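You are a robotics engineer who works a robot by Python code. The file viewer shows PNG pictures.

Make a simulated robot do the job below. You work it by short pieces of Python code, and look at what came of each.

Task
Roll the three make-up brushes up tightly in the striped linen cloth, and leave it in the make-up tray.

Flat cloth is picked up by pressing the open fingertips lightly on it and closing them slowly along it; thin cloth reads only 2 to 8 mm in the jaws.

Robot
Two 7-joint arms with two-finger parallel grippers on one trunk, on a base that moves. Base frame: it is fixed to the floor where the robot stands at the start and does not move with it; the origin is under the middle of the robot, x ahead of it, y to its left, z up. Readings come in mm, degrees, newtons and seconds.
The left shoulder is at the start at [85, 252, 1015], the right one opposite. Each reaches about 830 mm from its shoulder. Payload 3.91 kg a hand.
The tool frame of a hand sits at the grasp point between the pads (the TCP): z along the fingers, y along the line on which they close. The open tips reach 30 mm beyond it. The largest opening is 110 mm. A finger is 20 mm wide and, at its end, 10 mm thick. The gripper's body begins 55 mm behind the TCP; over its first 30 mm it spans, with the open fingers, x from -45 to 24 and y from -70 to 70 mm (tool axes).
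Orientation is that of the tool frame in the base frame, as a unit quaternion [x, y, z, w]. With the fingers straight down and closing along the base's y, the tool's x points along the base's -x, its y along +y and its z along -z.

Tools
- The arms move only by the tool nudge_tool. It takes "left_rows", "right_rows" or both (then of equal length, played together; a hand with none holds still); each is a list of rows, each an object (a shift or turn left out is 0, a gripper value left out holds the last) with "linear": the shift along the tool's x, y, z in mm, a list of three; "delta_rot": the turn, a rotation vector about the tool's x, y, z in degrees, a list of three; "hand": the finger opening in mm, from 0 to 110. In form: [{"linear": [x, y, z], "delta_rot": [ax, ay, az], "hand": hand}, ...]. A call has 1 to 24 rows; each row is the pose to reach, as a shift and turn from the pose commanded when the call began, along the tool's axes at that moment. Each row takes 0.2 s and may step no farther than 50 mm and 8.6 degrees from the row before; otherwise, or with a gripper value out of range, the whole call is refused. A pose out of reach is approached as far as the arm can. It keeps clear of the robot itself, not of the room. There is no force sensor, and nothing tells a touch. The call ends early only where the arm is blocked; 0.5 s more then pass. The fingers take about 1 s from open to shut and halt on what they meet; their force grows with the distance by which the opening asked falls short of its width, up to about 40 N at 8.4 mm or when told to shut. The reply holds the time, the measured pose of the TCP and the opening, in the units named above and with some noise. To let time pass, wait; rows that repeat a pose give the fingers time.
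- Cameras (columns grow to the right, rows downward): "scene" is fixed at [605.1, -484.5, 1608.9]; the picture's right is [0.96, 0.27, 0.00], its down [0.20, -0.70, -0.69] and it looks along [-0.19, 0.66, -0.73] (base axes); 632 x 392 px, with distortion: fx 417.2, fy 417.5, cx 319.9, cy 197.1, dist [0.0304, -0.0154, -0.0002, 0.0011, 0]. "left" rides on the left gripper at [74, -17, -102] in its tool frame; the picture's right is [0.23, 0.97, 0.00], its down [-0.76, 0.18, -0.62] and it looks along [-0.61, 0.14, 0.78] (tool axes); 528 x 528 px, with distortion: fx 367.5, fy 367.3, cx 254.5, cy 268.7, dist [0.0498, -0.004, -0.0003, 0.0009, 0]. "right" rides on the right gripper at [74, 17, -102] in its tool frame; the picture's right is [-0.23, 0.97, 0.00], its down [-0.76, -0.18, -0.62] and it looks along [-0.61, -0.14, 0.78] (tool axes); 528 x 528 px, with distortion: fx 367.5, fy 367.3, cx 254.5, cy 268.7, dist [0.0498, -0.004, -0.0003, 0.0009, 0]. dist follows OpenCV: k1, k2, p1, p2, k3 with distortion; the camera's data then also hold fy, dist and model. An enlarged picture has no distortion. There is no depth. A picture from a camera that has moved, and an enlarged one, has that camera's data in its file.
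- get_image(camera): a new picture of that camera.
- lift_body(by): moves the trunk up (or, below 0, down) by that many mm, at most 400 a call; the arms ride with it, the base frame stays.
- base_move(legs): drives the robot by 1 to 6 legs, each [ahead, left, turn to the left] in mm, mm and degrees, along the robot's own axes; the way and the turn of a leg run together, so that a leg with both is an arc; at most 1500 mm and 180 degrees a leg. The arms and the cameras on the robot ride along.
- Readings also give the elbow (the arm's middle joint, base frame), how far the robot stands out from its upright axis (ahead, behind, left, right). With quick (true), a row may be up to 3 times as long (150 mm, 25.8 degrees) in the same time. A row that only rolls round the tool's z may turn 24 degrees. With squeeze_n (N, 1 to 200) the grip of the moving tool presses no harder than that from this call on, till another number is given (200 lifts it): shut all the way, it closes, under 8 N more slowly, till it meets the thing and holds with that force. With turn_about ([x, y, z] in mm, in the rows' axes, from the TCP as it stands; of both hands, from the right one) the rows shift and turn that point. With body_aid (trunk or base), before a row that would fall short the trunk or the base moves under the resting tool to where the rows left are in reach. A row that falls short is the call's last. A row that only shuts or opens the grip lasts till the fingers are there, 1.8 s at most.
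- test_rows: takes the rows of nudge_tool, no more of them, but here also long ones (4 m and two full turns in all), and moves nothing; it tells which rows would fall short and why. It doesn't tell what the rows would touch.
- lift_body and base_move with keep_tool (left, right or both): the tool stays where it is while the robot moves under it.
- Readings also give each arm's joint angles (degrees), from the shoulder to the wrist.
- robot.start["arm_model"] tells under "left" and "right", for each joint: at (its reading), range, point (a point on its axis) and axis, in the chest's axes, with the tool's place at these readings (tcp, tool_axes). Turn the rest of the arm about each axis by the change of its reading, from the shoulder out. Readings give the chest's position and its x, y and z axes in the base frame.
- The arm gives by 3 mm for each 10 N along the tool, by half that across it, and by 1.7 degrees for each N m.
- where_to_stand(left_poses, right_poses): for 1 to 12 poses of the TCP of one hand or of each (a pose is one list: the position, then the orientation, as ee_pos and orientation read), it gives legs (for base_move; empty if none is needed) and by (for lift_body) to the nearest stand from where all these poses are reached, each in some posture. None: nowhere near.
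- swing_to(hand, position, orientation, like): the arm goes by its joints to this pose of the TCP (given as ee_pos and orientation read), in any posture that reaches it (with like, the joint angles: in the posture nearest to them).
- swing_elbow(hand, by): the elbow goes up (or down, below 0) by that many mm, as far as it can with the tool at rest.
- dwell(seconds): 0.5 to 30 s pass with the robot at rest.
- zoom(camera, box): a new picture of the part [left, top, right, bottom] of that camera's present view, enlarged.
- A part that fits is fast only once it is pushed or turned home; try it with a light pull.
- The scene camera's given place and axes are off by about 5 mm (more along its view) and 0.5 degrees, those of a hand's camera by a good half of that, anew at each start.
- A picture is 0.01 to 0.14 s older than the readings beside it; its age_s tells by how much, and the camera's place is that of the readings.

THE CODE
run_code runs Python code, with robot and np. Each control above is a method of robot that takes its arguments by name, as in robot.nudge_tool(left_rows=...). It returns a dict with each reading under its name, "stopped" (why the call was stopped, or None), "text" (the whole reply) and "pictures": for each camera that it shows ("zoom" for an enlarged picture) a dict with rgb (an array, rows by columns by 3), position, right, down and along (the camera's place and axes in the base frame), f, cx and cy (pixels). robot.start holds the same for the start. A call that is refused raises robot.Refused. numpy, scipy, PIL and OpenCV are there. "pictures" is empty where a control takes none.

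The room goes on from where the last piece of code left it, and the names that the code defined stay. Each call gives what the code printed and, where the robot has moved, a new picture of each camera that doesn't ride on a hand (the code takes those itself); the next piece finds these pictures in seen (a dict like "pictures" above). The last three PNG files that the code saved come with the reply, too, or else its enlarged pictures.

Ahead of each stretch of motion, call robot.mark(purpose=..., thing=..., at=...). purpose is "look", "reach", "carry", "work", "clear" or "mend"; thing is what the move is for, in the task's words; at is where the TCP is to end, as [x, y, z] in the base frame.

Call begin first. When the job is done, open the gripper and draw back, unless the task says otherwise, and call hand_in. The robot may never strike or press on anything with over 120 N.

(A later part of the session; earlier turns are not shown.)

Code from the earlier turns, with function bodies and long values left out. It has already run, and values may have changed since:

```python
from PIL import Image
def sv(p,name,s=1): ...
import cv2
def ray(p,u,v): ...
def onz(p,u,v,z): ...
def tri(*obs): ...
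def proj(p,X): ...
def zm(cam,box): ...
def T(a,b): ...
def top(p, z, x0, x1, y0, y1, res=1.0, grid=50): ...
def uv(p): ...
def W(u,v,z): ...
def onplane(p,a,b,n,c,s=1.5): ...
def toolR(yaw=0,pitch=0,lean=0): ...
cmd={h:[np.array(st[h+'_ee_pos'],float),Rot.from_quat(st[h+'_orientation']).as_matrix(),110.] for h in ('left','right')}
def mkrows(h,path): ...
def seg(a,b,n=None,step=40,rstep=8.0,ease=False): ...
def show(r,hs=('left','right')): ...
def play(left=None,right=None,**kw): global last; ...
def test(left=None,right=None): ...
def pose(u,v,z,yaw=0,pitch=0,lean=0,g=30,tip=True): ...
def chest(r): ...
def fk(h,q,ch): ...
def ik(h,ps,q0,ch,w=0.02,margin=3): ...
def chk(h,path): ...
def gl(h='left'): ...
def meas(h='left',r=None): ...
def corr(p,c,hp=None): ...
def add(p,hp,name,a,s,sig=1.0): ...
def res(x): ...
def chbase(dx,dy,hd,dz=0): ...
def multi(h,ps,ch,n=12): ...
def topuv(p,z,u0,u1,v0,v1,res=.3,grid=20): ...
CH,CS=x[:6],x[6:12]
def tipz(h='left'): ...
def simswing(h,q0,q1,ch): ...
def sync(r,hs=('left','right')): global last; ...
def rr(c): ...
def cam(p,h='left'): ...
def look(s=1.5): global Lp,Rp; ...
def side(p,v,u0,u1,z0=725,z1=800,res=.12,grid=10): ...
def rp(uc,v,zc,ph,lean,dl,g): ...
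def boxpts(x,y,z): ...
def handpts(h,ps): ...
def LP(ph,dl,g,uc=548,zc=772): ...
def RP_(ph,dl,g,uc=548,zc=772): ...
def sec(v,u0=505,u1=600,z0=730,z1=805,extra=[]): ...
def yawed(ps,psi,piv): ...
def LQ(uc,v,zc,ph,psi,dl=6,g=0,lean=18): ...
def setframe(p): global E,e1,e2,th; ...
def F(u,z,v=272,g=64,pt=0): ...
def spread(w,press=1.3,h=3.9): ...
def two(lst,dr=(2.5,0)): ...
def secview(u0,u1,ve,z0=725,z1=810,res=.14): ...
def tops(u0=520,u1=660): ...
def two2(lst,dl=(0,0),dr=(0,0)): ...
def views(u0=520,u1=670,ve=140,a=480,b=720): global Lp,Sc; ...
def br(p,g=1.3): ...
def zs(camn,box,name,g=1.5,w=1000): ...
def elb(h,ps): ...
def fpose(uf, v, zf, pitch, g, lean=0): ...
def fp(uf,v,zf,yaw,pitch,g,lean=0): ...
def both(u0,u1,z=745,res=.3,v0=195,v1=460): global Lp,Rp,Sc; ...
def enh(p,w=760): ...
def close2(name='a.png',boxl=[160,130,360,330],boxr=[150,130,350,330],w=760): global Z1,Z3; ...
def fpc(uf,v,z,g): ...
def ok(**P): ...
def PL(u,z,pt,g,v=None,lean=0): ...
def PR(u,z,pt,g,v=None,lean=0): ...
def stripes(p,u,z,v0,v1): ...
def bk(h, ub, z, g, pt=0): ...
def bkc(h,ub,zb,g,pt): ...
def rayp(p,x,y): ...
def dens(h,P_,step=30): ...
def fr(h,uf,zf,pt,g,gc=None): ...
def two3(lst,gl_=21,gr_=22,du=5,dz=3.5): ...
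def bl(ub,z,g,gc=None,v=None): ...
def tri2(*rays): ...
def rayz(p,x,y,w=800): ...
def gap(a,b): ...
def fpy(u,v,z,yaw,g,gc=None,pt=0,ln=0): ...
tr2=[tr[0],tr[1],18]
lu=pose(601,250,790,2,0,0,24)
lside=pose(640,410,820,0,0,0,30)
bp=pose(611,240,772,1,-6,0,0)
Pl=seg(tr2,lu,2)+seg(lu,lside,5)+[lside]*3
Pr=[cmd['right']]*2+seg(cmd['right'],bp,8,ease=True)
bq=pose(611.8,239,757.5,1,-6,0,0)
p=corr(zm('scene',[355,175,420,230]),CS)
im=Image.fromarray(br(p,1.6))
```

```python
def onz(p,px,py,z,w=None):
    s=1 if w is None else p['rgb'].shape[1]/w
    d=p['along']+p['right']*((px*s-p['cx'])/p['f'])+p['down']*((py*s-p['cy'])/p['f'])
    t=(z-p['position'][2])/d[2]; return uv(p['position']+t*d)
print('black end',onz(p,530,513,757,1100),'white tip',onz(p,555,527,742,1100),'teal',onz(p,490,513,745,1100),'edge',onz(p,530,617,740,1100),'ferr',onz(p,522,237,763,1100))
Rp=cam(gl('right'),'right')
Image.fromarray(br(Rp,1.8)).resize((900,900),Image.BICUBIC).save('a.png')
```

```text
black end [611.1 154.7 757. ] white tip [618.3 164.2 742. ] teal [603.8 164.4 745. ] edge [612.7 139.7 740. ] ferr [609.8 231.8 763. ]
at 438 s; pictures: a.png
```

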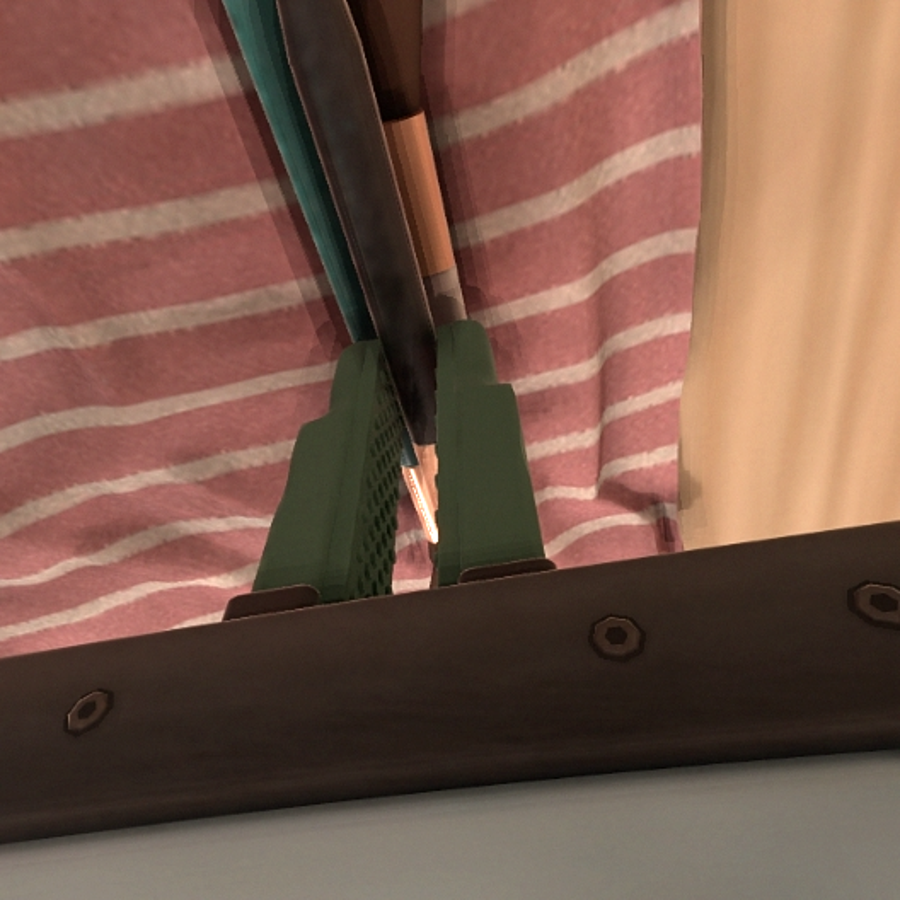

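```python
b1=pose(611.6,243,759,1,-8,0,0); b2=pose(611.4,249,758.5,1,-8,0,0); b3=pose(611.4,249,757,1,-8,0,0); b4=[b3[0],b3[1],20]
P=[b1,b2,b3,b3,b4]
if ok(right=P): r=play(right=P)
print(tipz('right'))
VL,VR=318,177
ru=pose(611,246,785,1,-8,0,24)
rh=fr('right',662,765,0,26); lh=fr('left',663,765,0,26)
robot.mark(purpose='reach',thing='striped linen cloth',at=rh[0].tolist())
Pr=seg(b4,ru,2)+seg(ru,rh,6,ease=True); Pl=[cmd['left']]*2+seg(cmd['left'],lh,6,ease=True)
print([gap(a,b) for a,b in zip(Pl,Pr)])
if ok(left=Pl,right=Pr): r=play(left=Pl,right=Pr)
both(560,720,z=742,res=.25,v0=120,v1=380)
print(tipz('left'),tipz('right'))
```

```text
right uvz [603.3 248.7 784.1] err [-3.9 -0.3 -2.6] rerr [ 0.   0.  -0.1] w 20.2 elbow [422.8, 58.2, 1003.5] q [122.4, -13.9, -96.3, 50.0, -95.4, 81.1, -23.7]
t 439.9 stopped None chest [68.9, 125.5, 1031.9]
[607.5 248.7 754.4]
[np.float64(29.4), np.float64(29.5), np.float64(28.3), np.float64(26.4), np.float64(19.4), np.float64(12.0), np.float64(12.0), np.float64(14.9)]
right hand would fall short: row 7, 8 (row 7: the arm would meet the robot's body; short by 5.0 mm and 0.0 degrees; the last pose is in reach with the trunk moved by -50.0 mm; with body_aid the robot looks for a place from which the rows are in reach)
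[640.7 412.9 819.6] [607.5 248.7 754.4]
at 440 s; pictures: scene, a.png, b.png
```

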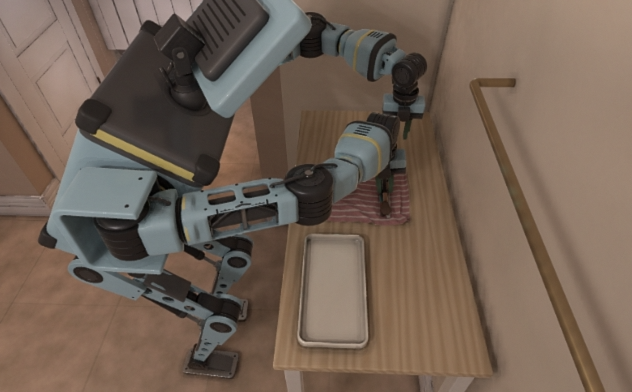

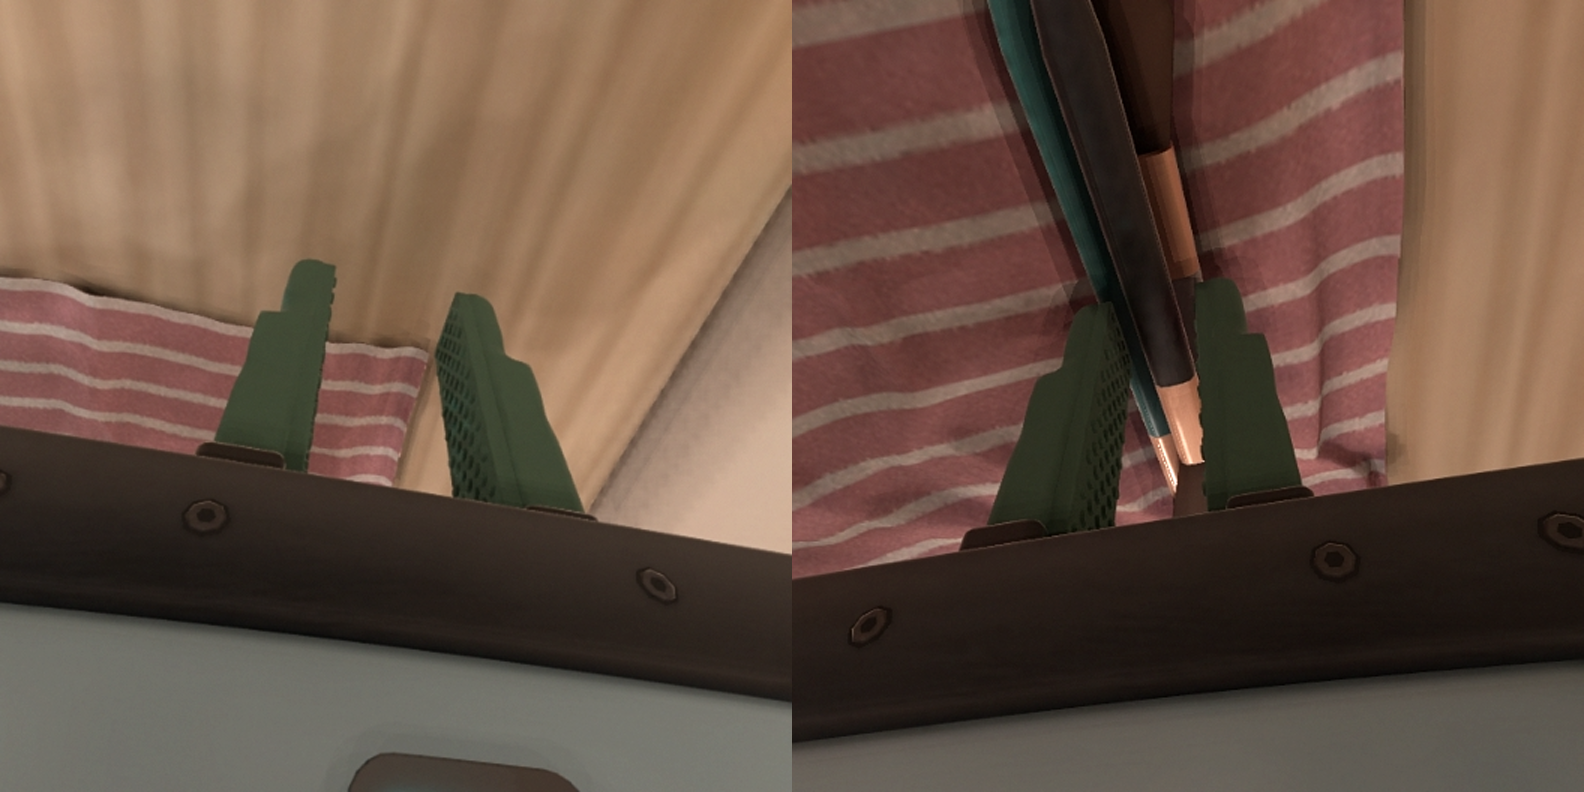

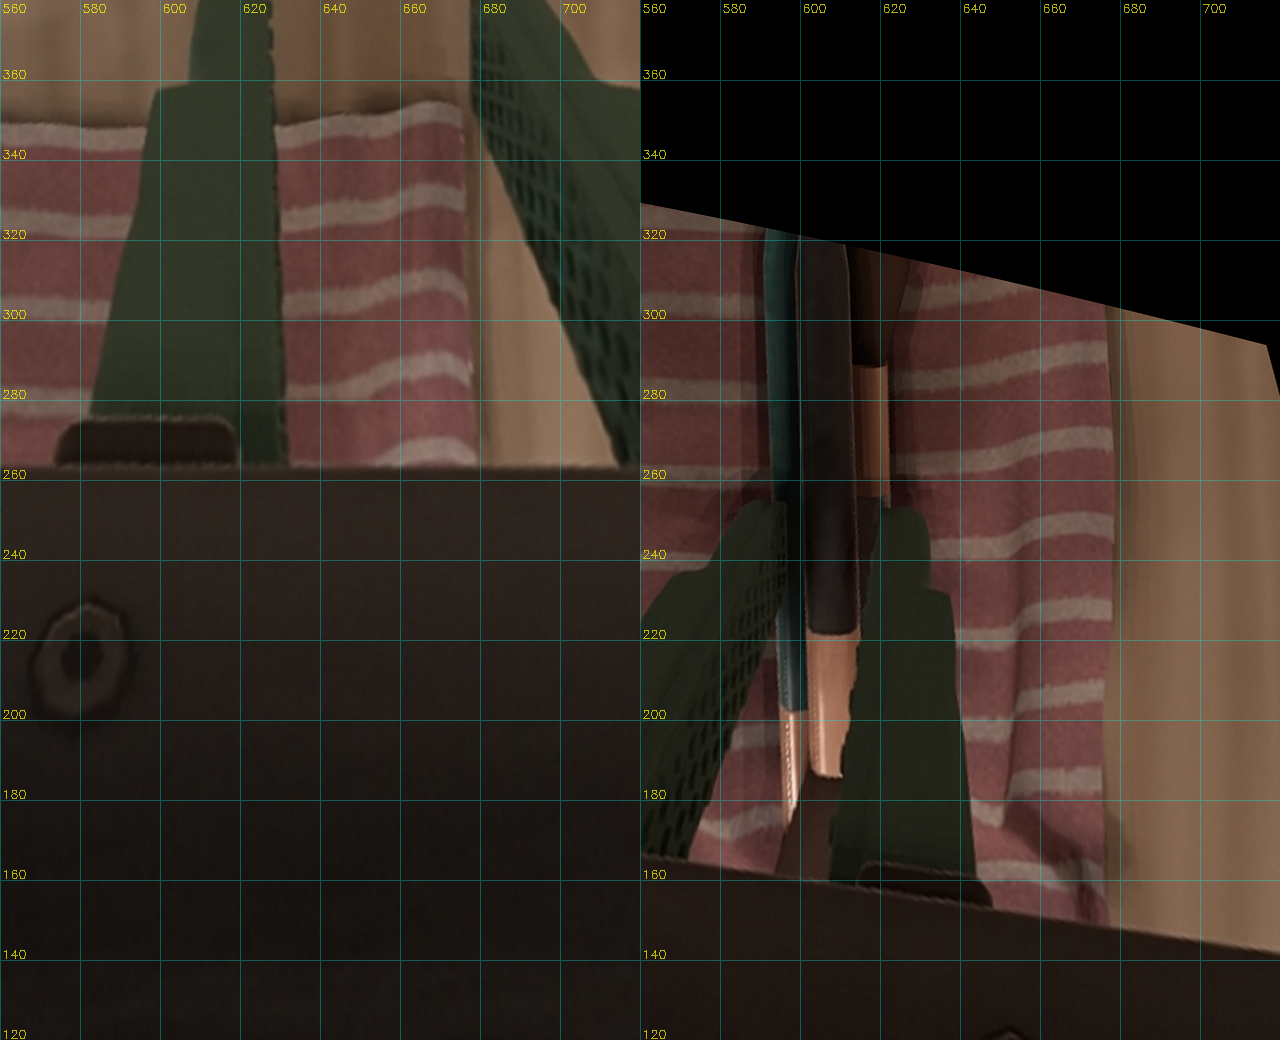

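```python
VL,VR=318,176
for pt in (-2,-3,-4,-6):
    rh=fr('right',665,760,pt,24); lh=fr('left',663,760,0,26)
    Pr=seg(b4,ru,2)+seg(ru,rh,6,ease=True); Pl=[cmd['left']]*2+seg(cmd['left'],lh,6,ease=True)
    if ok(left=Pl+[fr('left',663,740,0,26)],right=Pr+[fr('right',666,740,pt,24)]): break
print(pt)
ptR=pt
r=play(left=Pl,right=Pr)
both(600,720,z=741,res=.2,v0=130,v1=370)
close2('c.png')
print(tipz('left'),tipz('right'))
```

```text
-2
left uvz [675.7 320.5 791.1] err [-0.3  2.5  1.1] rerr [ 0.1 -0.1 -0.2] w 26.4 elbow [319.7, 542.5, 1019.5] q [126.8, 22.2, -100.9, 61.2, 96.3, -81.9, -54.0]
right uvz [672.4 176.  791.5] err [-3.5  0.   1.1] rerr [-0.2  0.2  0.2] w 24.0 elbow [428.4, 53.9, 997.4] q [122.2, -13.7, -93.1, 29.1, -90.5, 85.3, -44.9]
t 442.1 stopped None chest [70.1, 125.2, 1026.8]
[675.7 320.6 761.1] [673.3 175.9 761.5]
at 442 s; pictures: scene, a.png, b.png, c.png
```

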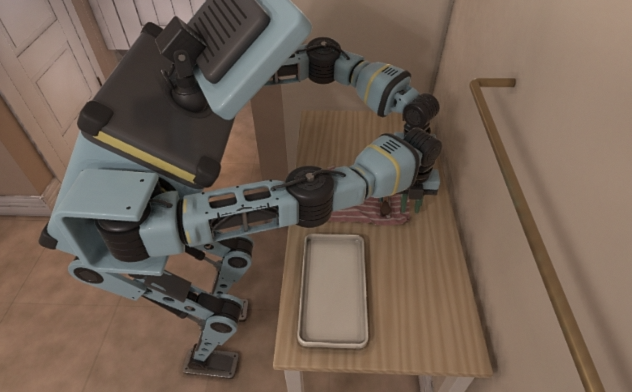

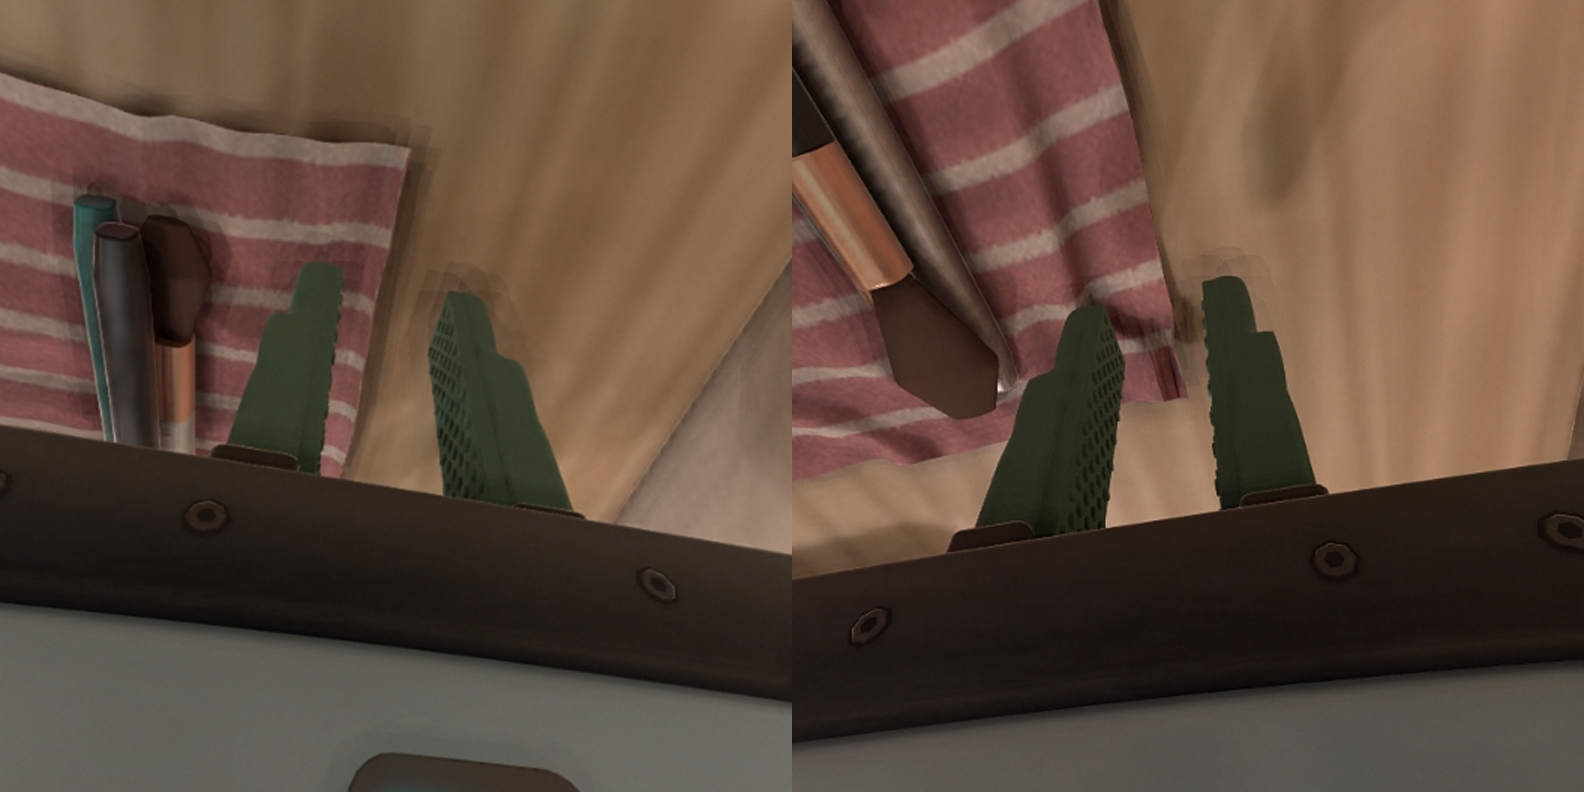

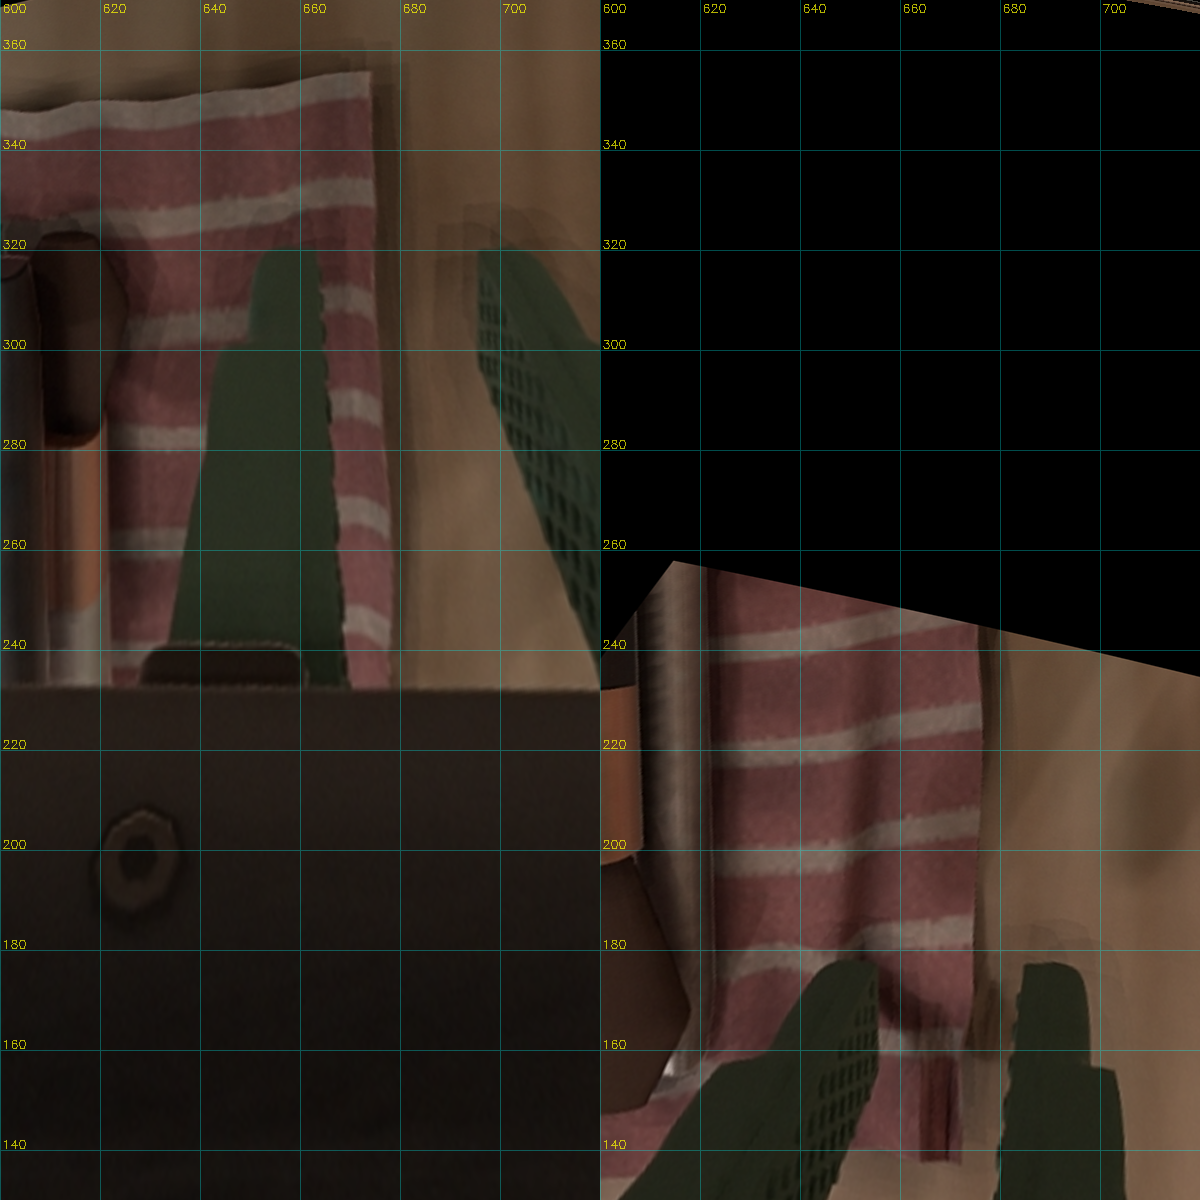

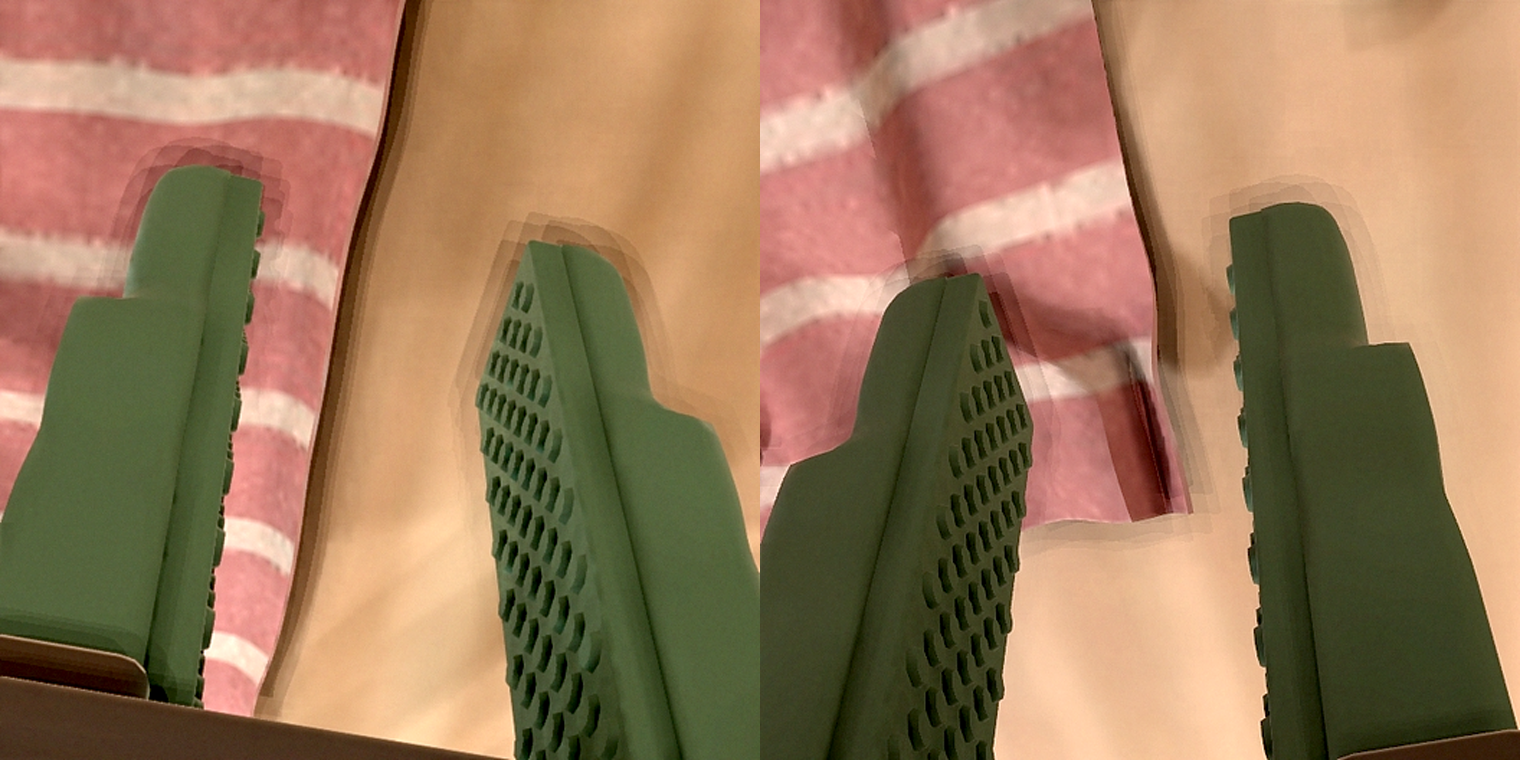

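```python
robot.mark(purpose='work',thing='striped linen cloth',at=fr('left',663,740.3,0,2)[0].tolist())
gs=[26,22,18,14,10,6,3]
Pl=seg(cmd['left'],fr('left',663,740.2,0,26),3)+[fr('left',663,740.2,0,g) for g in gs]+[fr('left',663,740.2,0,2,0)]*3
gs=[24,21,18,14,10,6,3]
Pr=seg(cmd['right'],fr('right',665.5,740.0,-2,24),3)+[fr('right',665.5,740.0,-2,g) for g in gs]+[fr('right',665.5,740.0,-2,2,0)]*3
if ok(left=Pl,right=Pr): r=play(left=Pl,right=Pr,squeeze_n=20)
close2('a.png')
print(tipz('left'),tipz('right'))
```

```text
left uvz [664.  319.6 771.9] err [-0.   1.6  1.7] rerr [-0.  -0.2 -0.1] w 1.9 elbow [316.6, 551.6, 1011.9] q [125.1, 24.0, -100.8, 65.4, 94.6, -80.2, -51.4]
right uvz [663.8 177.5 771.2] err [-1.6  1.5  1.2] rerr [-0.  -0.1 -0.2] w 1.6 elbow [432.9, 46.3, 989.1] q [120.6, -10.8, -93.9, 35.8, -91.5, 83.4, -40.7]
t 445.6 stopped None chest [69.7, 125.0, 1026.8]
[664.  319.6 741.9] [664.9 177.4 741.2]
at 446 s; pictures: scene, a.png
```

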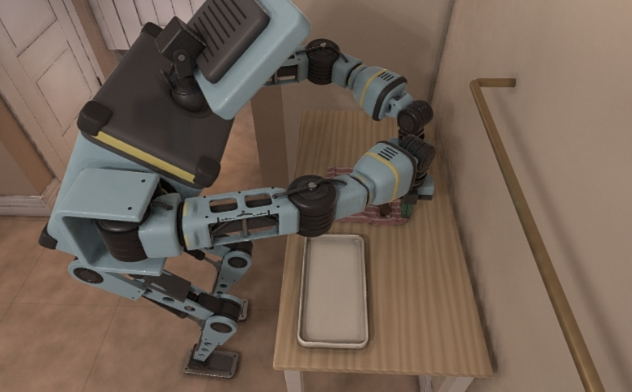

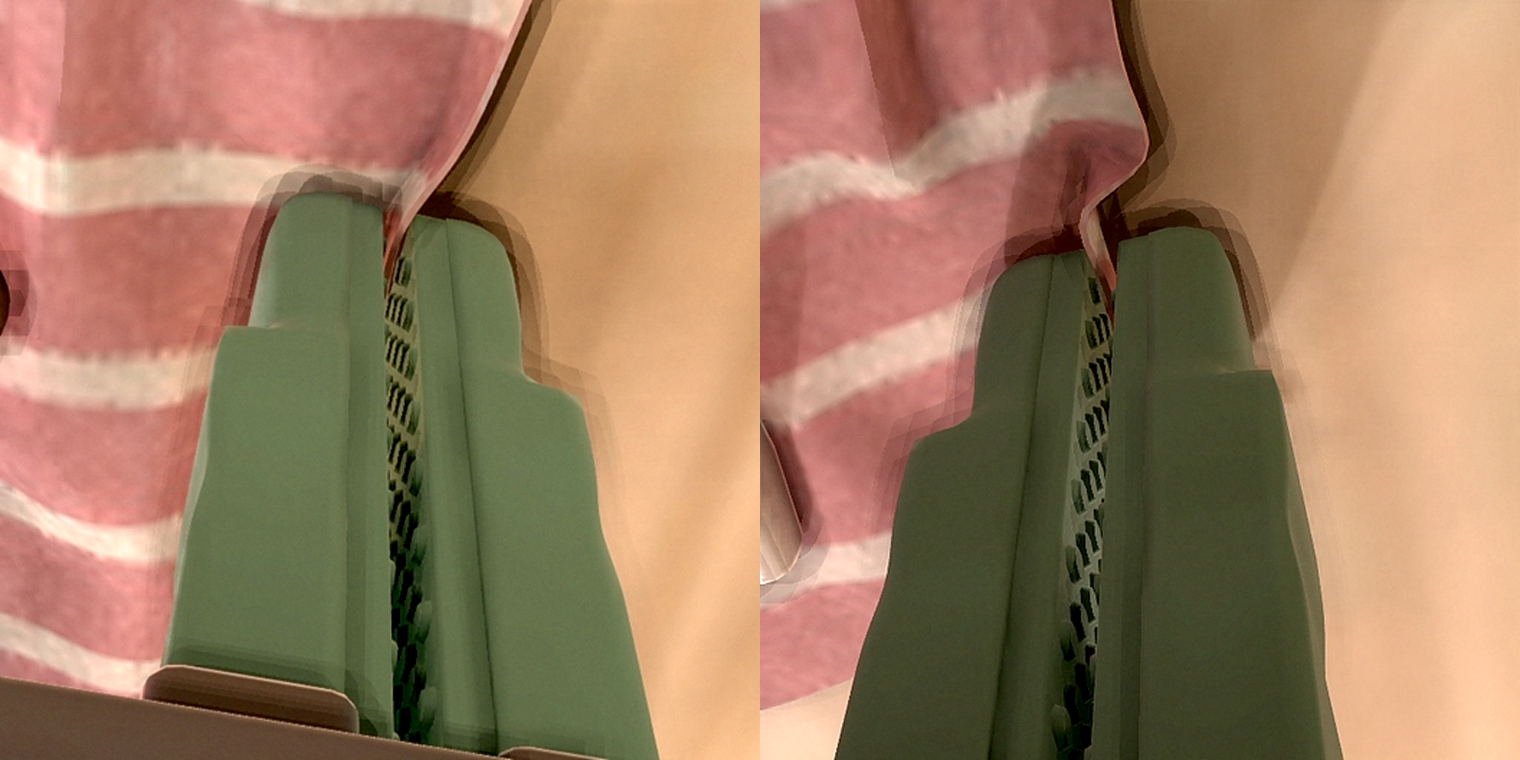

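```python
arc=[(664,745,-2),(663,751,-5),(660,759,-9),(654,768,-15),(645,776,-22),(634,781,-29),(622,783,-35),(611,781,-41),(602,777,-46),(595,773,-49)]
robot.mark(purpose='work',thing='striped linen cloth',at=PL(595,773,-49,0)[0].tolist())
A=two2([(u,z,pt,0) for u,z,pt in arc],dr=(2.3,0))
A={h:dens(h,A[h]) for h in A}
print(gap(A['left'][-1],A['right'][-1]),elb('left',[A['left'][-1]]) if False else '')
if ok(**A): r=play(**A)
both(540,680,z=755,res=.25,v0=120,v1=370)
print(tipz('left'),tipz('right'))
zs('scene',[345,160,425,230],'c.png')
```

```text
16.5 
left uvz [572.1 320.4 791.7] err [-0.3  2.4 -1. ] rerr [-0.  -0.1  0.1] w 1.8 elbow [221.9, 650.1, 1006.3] q [125.3, 47.2, -109.9, 125.1, 27.0, -69.8, 4.3]
right uvz [572.7 176.2 792.9] err [-1.9  0.2  0.2] rerr [ 0.2 -0.1  0. ] w 1.6 elbow [459.4, -26.1, 1035.9] q [130.1, 1.8, -112.6, 101.0, -137.5, 82.3, 24.1]
t 450.1 stopped None chest [69.3, 126.5, 1028.3]
[594.8 320.4 772.1] [595.4 176.3 773.3]
at 451 s; pictures: scene, a.png, b.png, c.png
```

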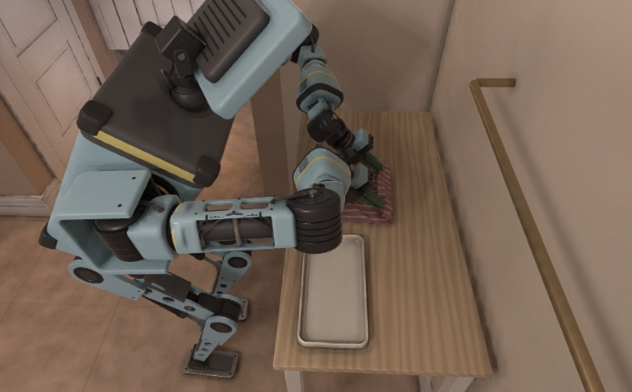

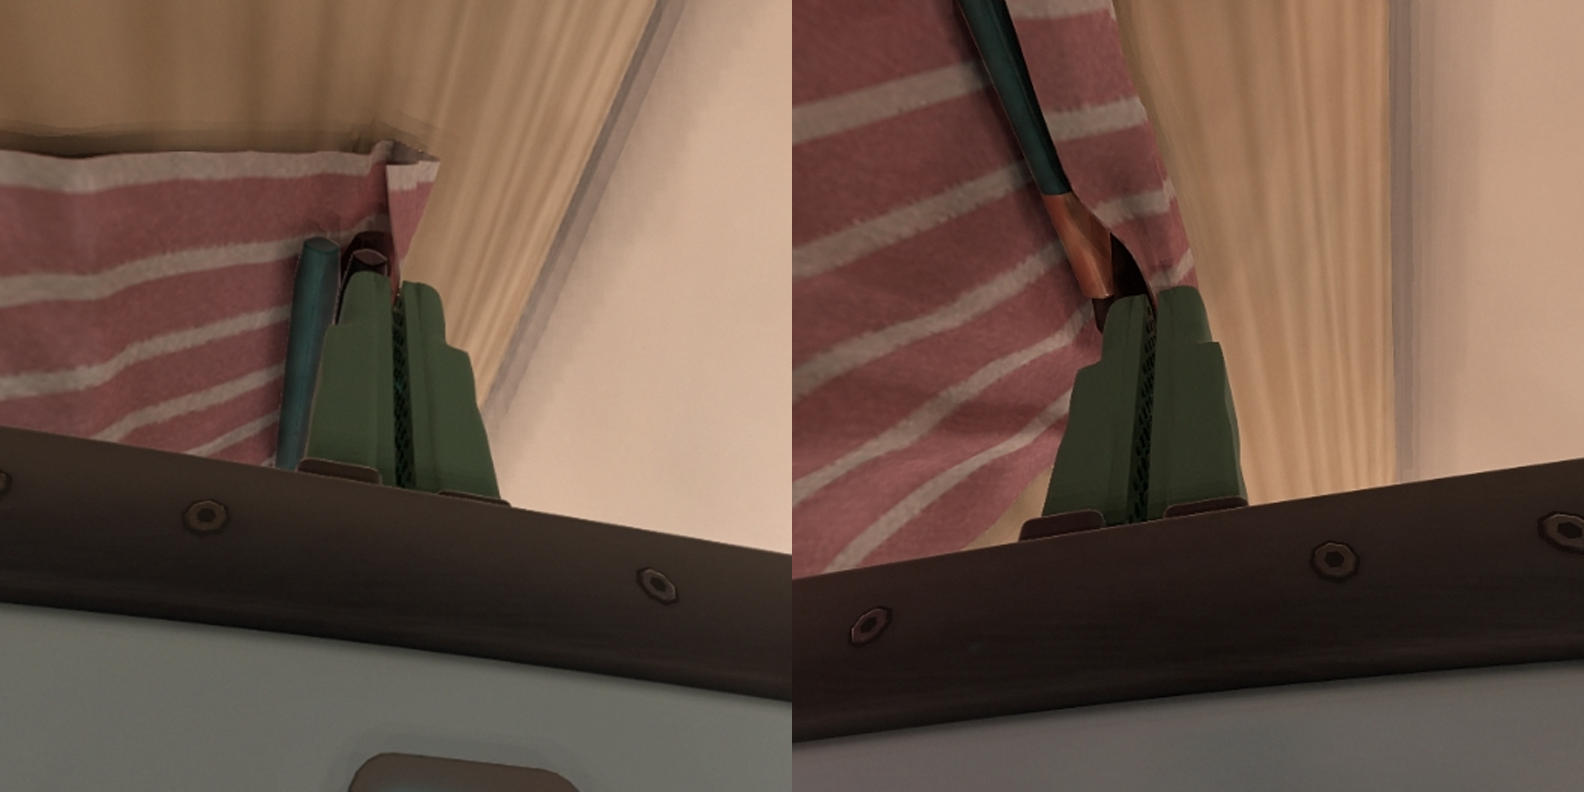

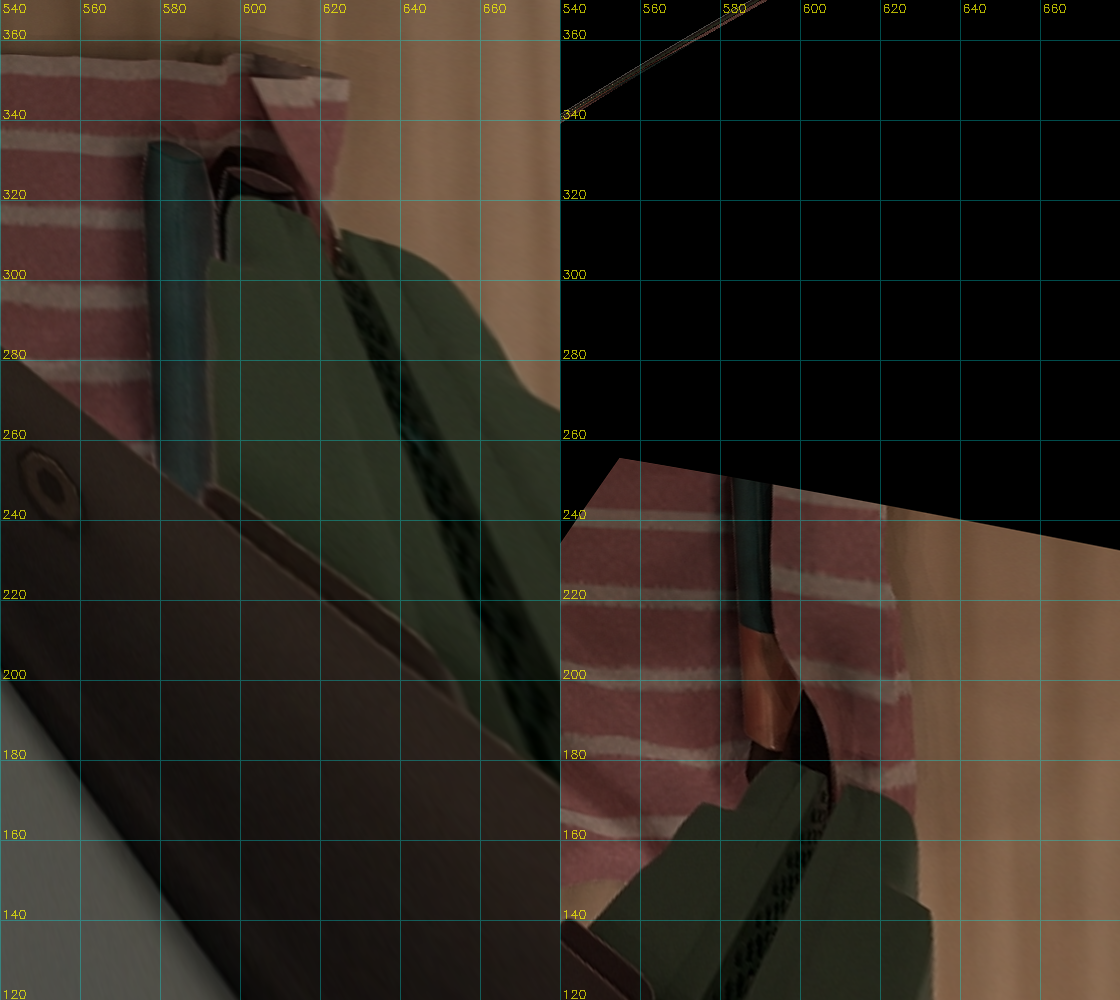

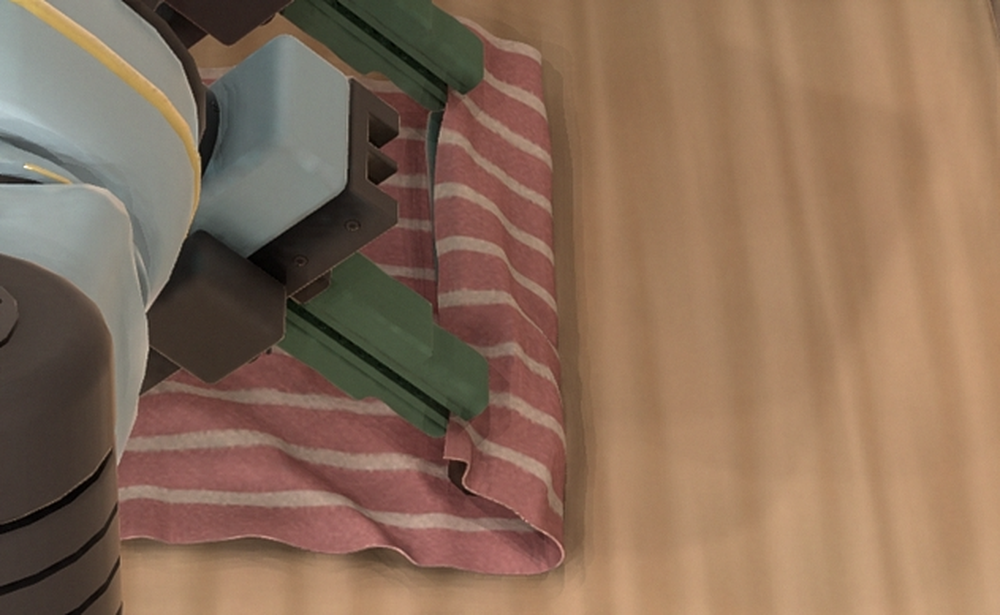

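```python
A=two2([(592,771,-49,0),(589,768.5,-49,0),(589,768.5,-49,0),(589,769.5,-49,9),(582,773,-49,11),(570,780,-47,14)],dr=(0.5,0))
if ok(**A): r=play(**A)
robot.mark(purpose='reach',thing='striped linen cloth',at=PL(440,765,0,26)[0].tolist())
B=two2([(545,795,-38,20)])
B={h:seg(cmd[h],B[h][0],2) for h in B}
if ok(**B): r=play(**B)
both(500,680,z=752,res=.25,v0=120,v1=370)
p=zs('scene',[345,160,425,230],'c.png')
```

```text
left uvz [548.7 319.7 800.5] err [0.7 1.7 0. ] rerr [-0.3 -0.2  0. ] w 14.1 elbow [213.2, 654.2, 1013.8] q [126.5, 49.0, -109.1, 130.0, 29.9, -72.7, 4.1]
right uvz [546.  174.9 798.5] err [-2.6 -1.1 -2. ] rerr [-0.  -0.1  0.1] w 14.3 elbow [461.9, -23.6, 1044.2] q [131.7, 1.7, -111.2, 105.4, -134.2, 85.1, 25.7]
t 452.7 stopped None chest [69.4, 125.2, 1026.0]
left uvz [527.8 318.8 818.9] err [1.3 0.8 0.3] rerr [-0.1  0.1 -0. ] w 20.1 elbow [207.2, 654.1, 1034.4] q [131.9, 49.6, -107.3, 131.3, 46.6, -73.7, -1.0]
right uvz [524.  175.8 817.1] err [-2.5 -0.2 -1.5] rerr [0.1 0.1 0. ] w 20.2 elbow [462.2, -33.9, 1053.9] q [132.9, 3.6, -105.5, 106.8, -123.3, 85.1, 21.0]
t 453.6 stopped None chest [69.4, 125.2, 1026.3]
at 454 s; pictures: scene, a.png, b.png, c.png
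```

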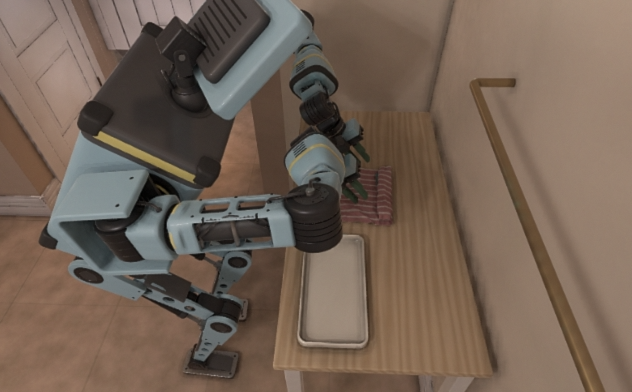

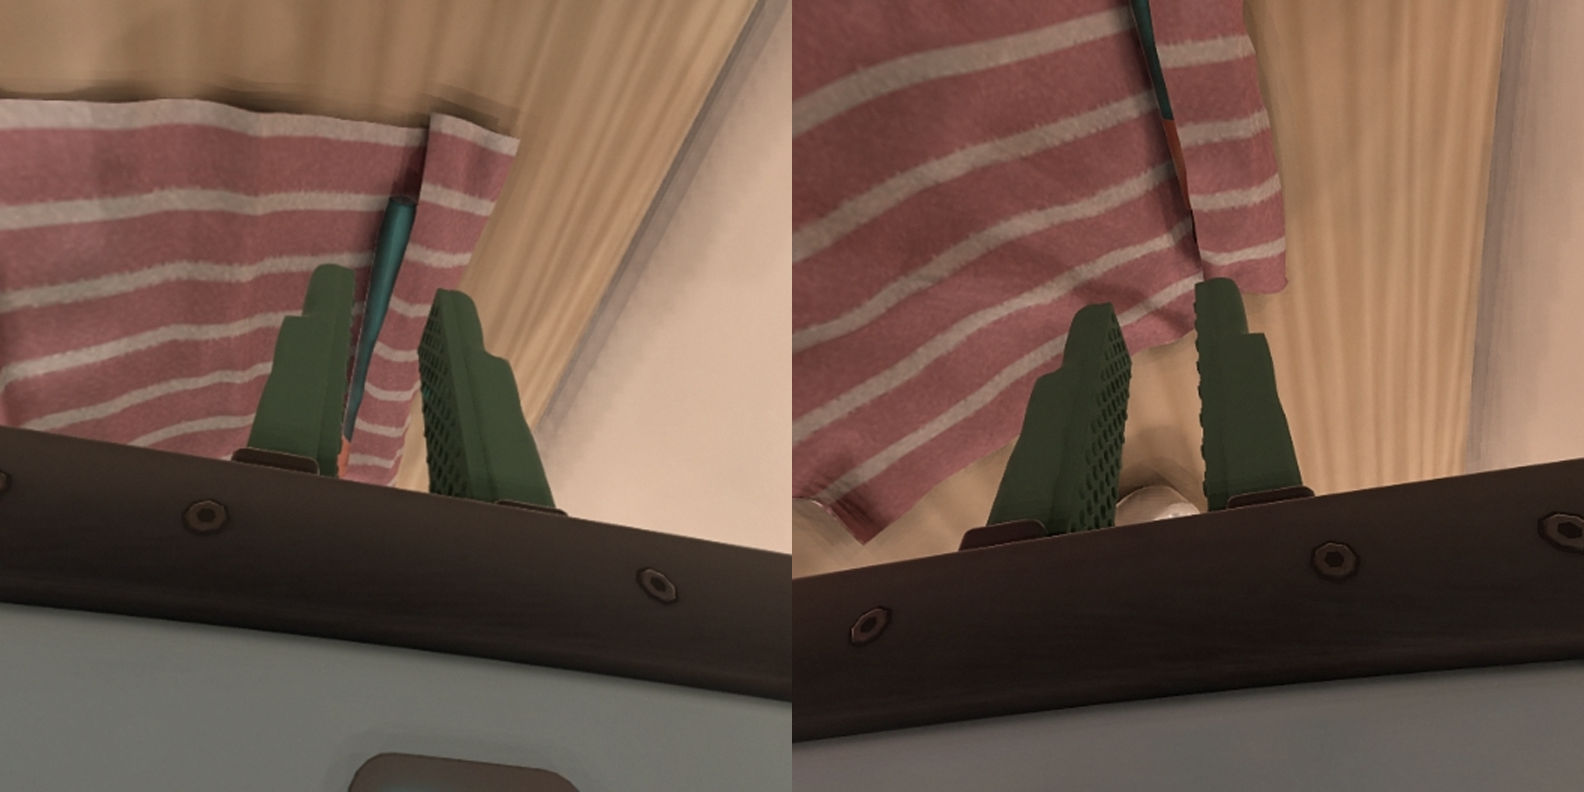

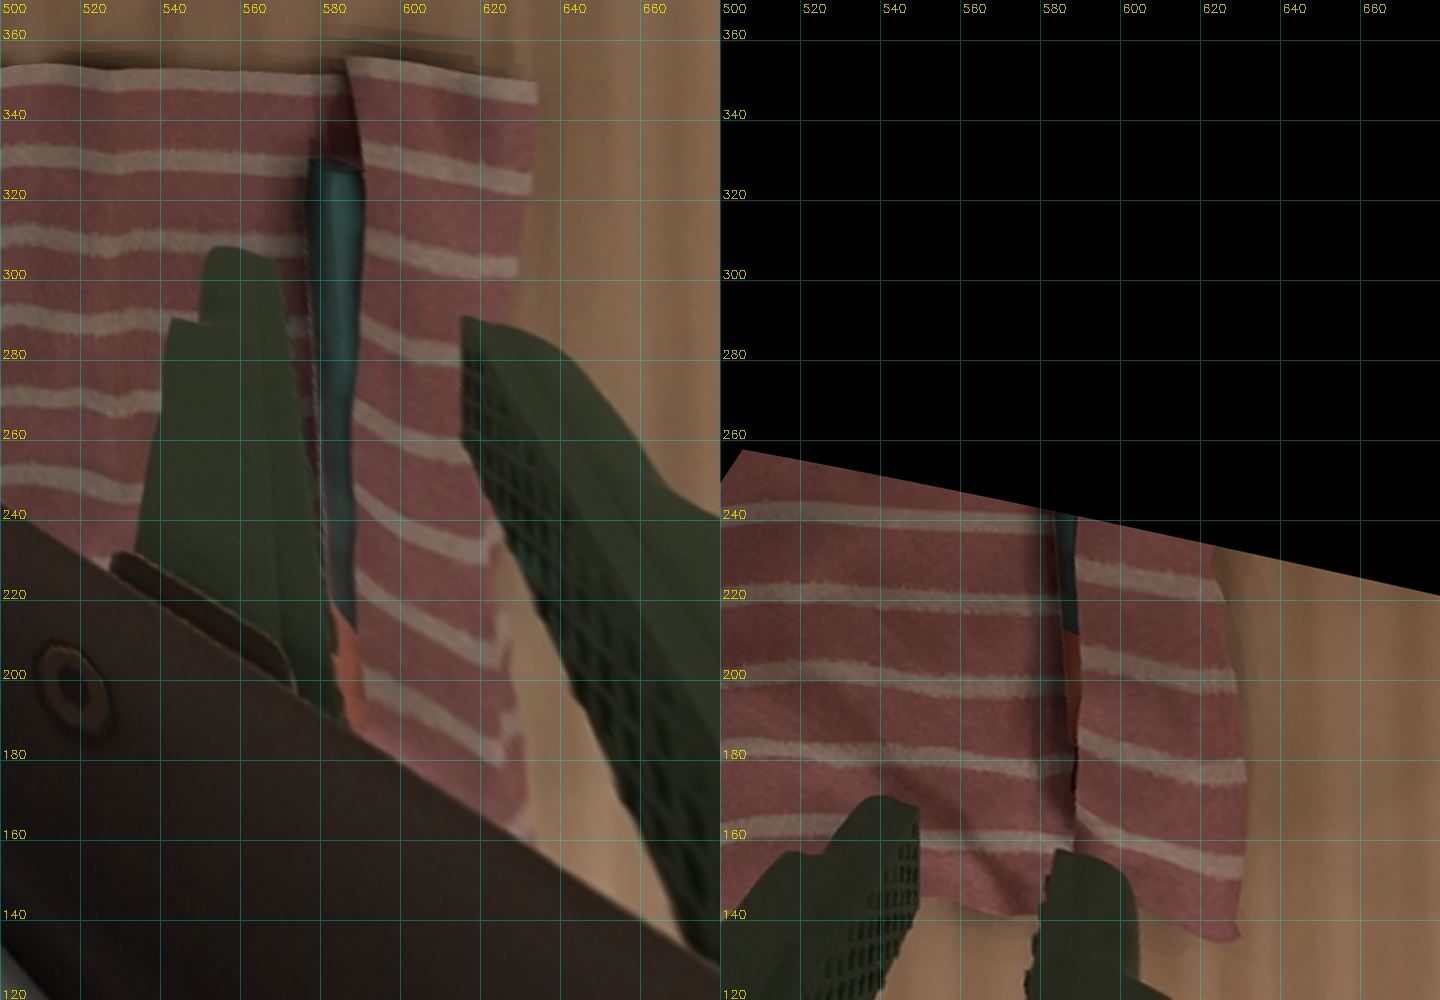

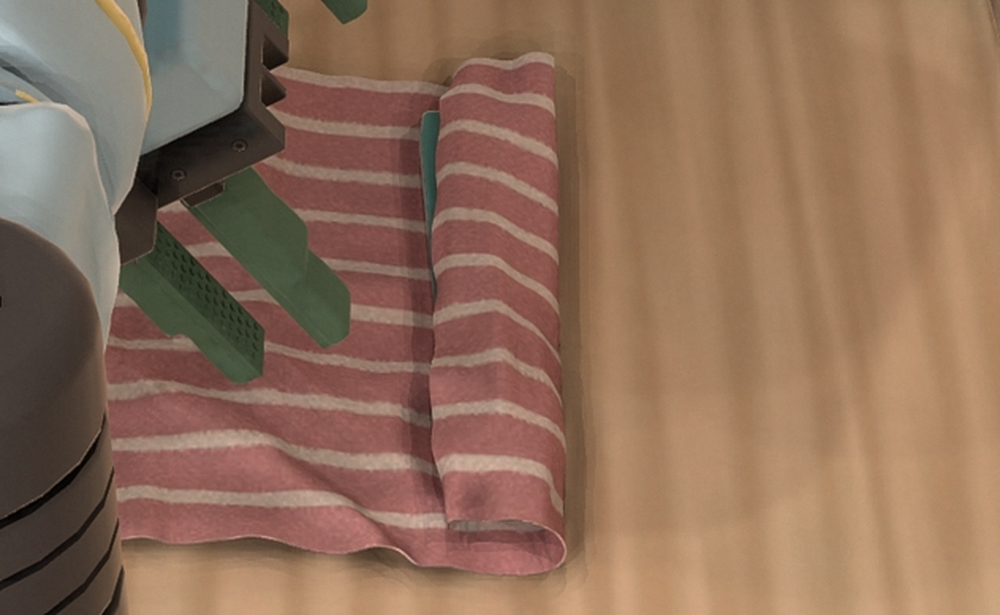

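```python
p=corr(zm('scene',[360,163,408,228]),CS)
Image.fromarray(cv2.convertScaleAbs(topuv(p,740,540,660,120,380,.2,10),alpha=1.5)).save('b.png')
Z=cam(zm('left',[200,50,380,330]),'left'); Image.fromarray(enh(Z,700)).save('a.png')
print(uv(p['position']),uv(Z['position']))
```

```text
[ 505.6 -585.4 1605.5] [450.6 390.  888.5]
at 454 s; pictures: b.png, a.png
```

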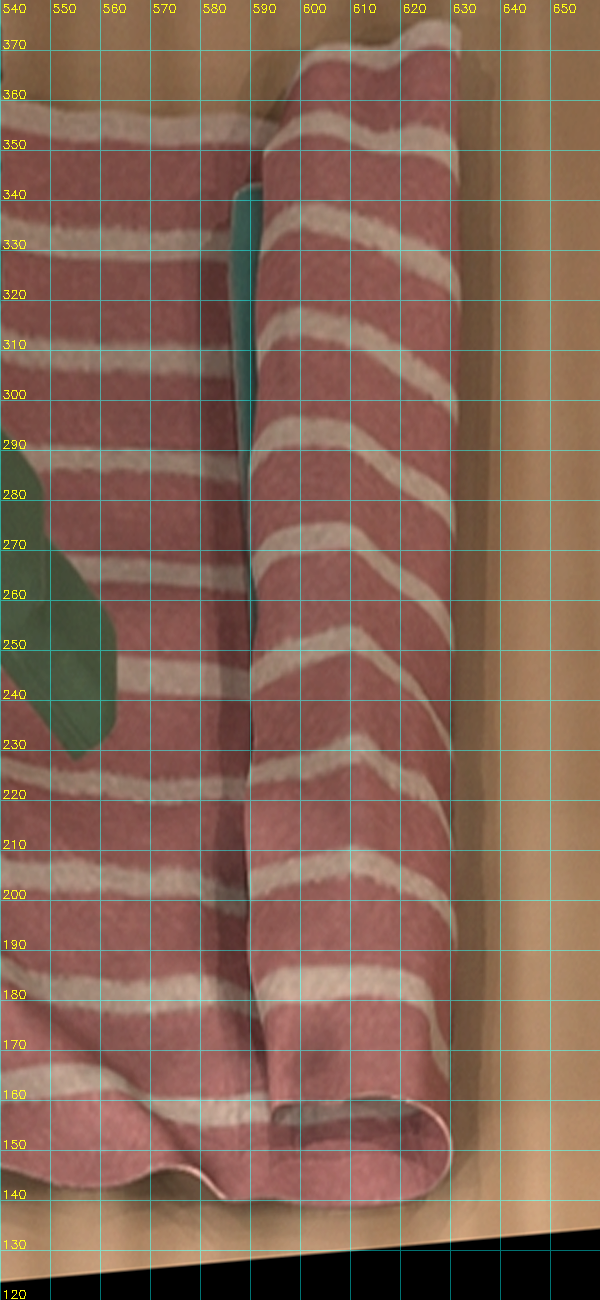

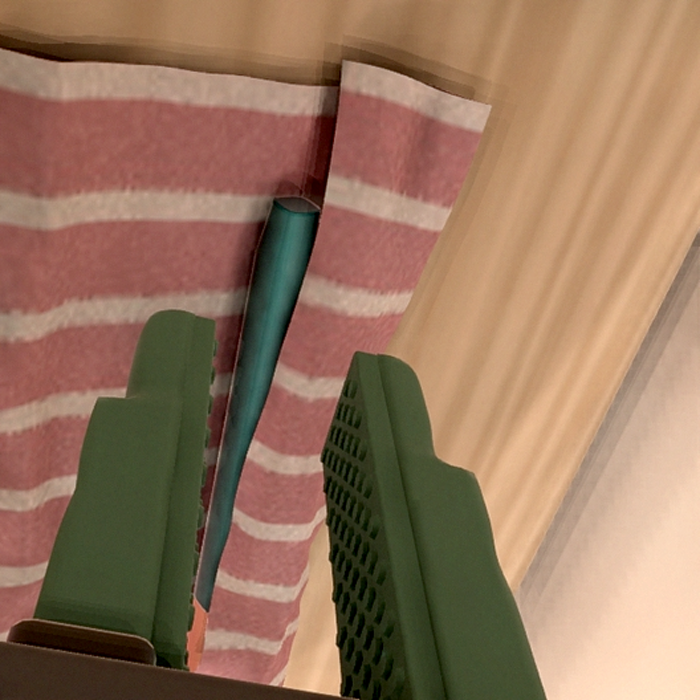

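```python
VL,VR=316,174
lh=bk('left',449,762,28); rh=bk('right',452,762,28)
Pl=seg(cmd['left'],lh,7,ease=True); Pr=seg(cmd['right'],rh,7,ease=True)
if ok(left=Pl,right=Pr): r=play(left=Pl,right=Pr)
both(390,510,z=741,res=.2,v0=125,v1=365)
print(tipz('left'),tipz('right'))
```

```text
left uvz [436.6 317.6 793. ] err [1.6 1.6 1. ] rerr [ 0.   0.2 -0.1] w 27.5 elbow [217.2, 650.1, 1041.8] q [131.8, 48.1, -104.7, 126.0, 88.3, -79.6, -15.0]
right uvz [435.9 174.4 791.4] err [-2.1  0.4 -0.6] rerr [0.  0.2 0.3] w 32.4 elbow [466.8, -48.8, 1005.9] q [123.6, 6.3, -95.1, 102.3, -92.1, 85.2, 8.3]
t 455.6 stopped None chest [69.5, 124.8, 1028.0]
[436.5 317.7 763. ] [435.8 174.4 761.4]
at 456 s; pictures: scene, a.png, b.png
```

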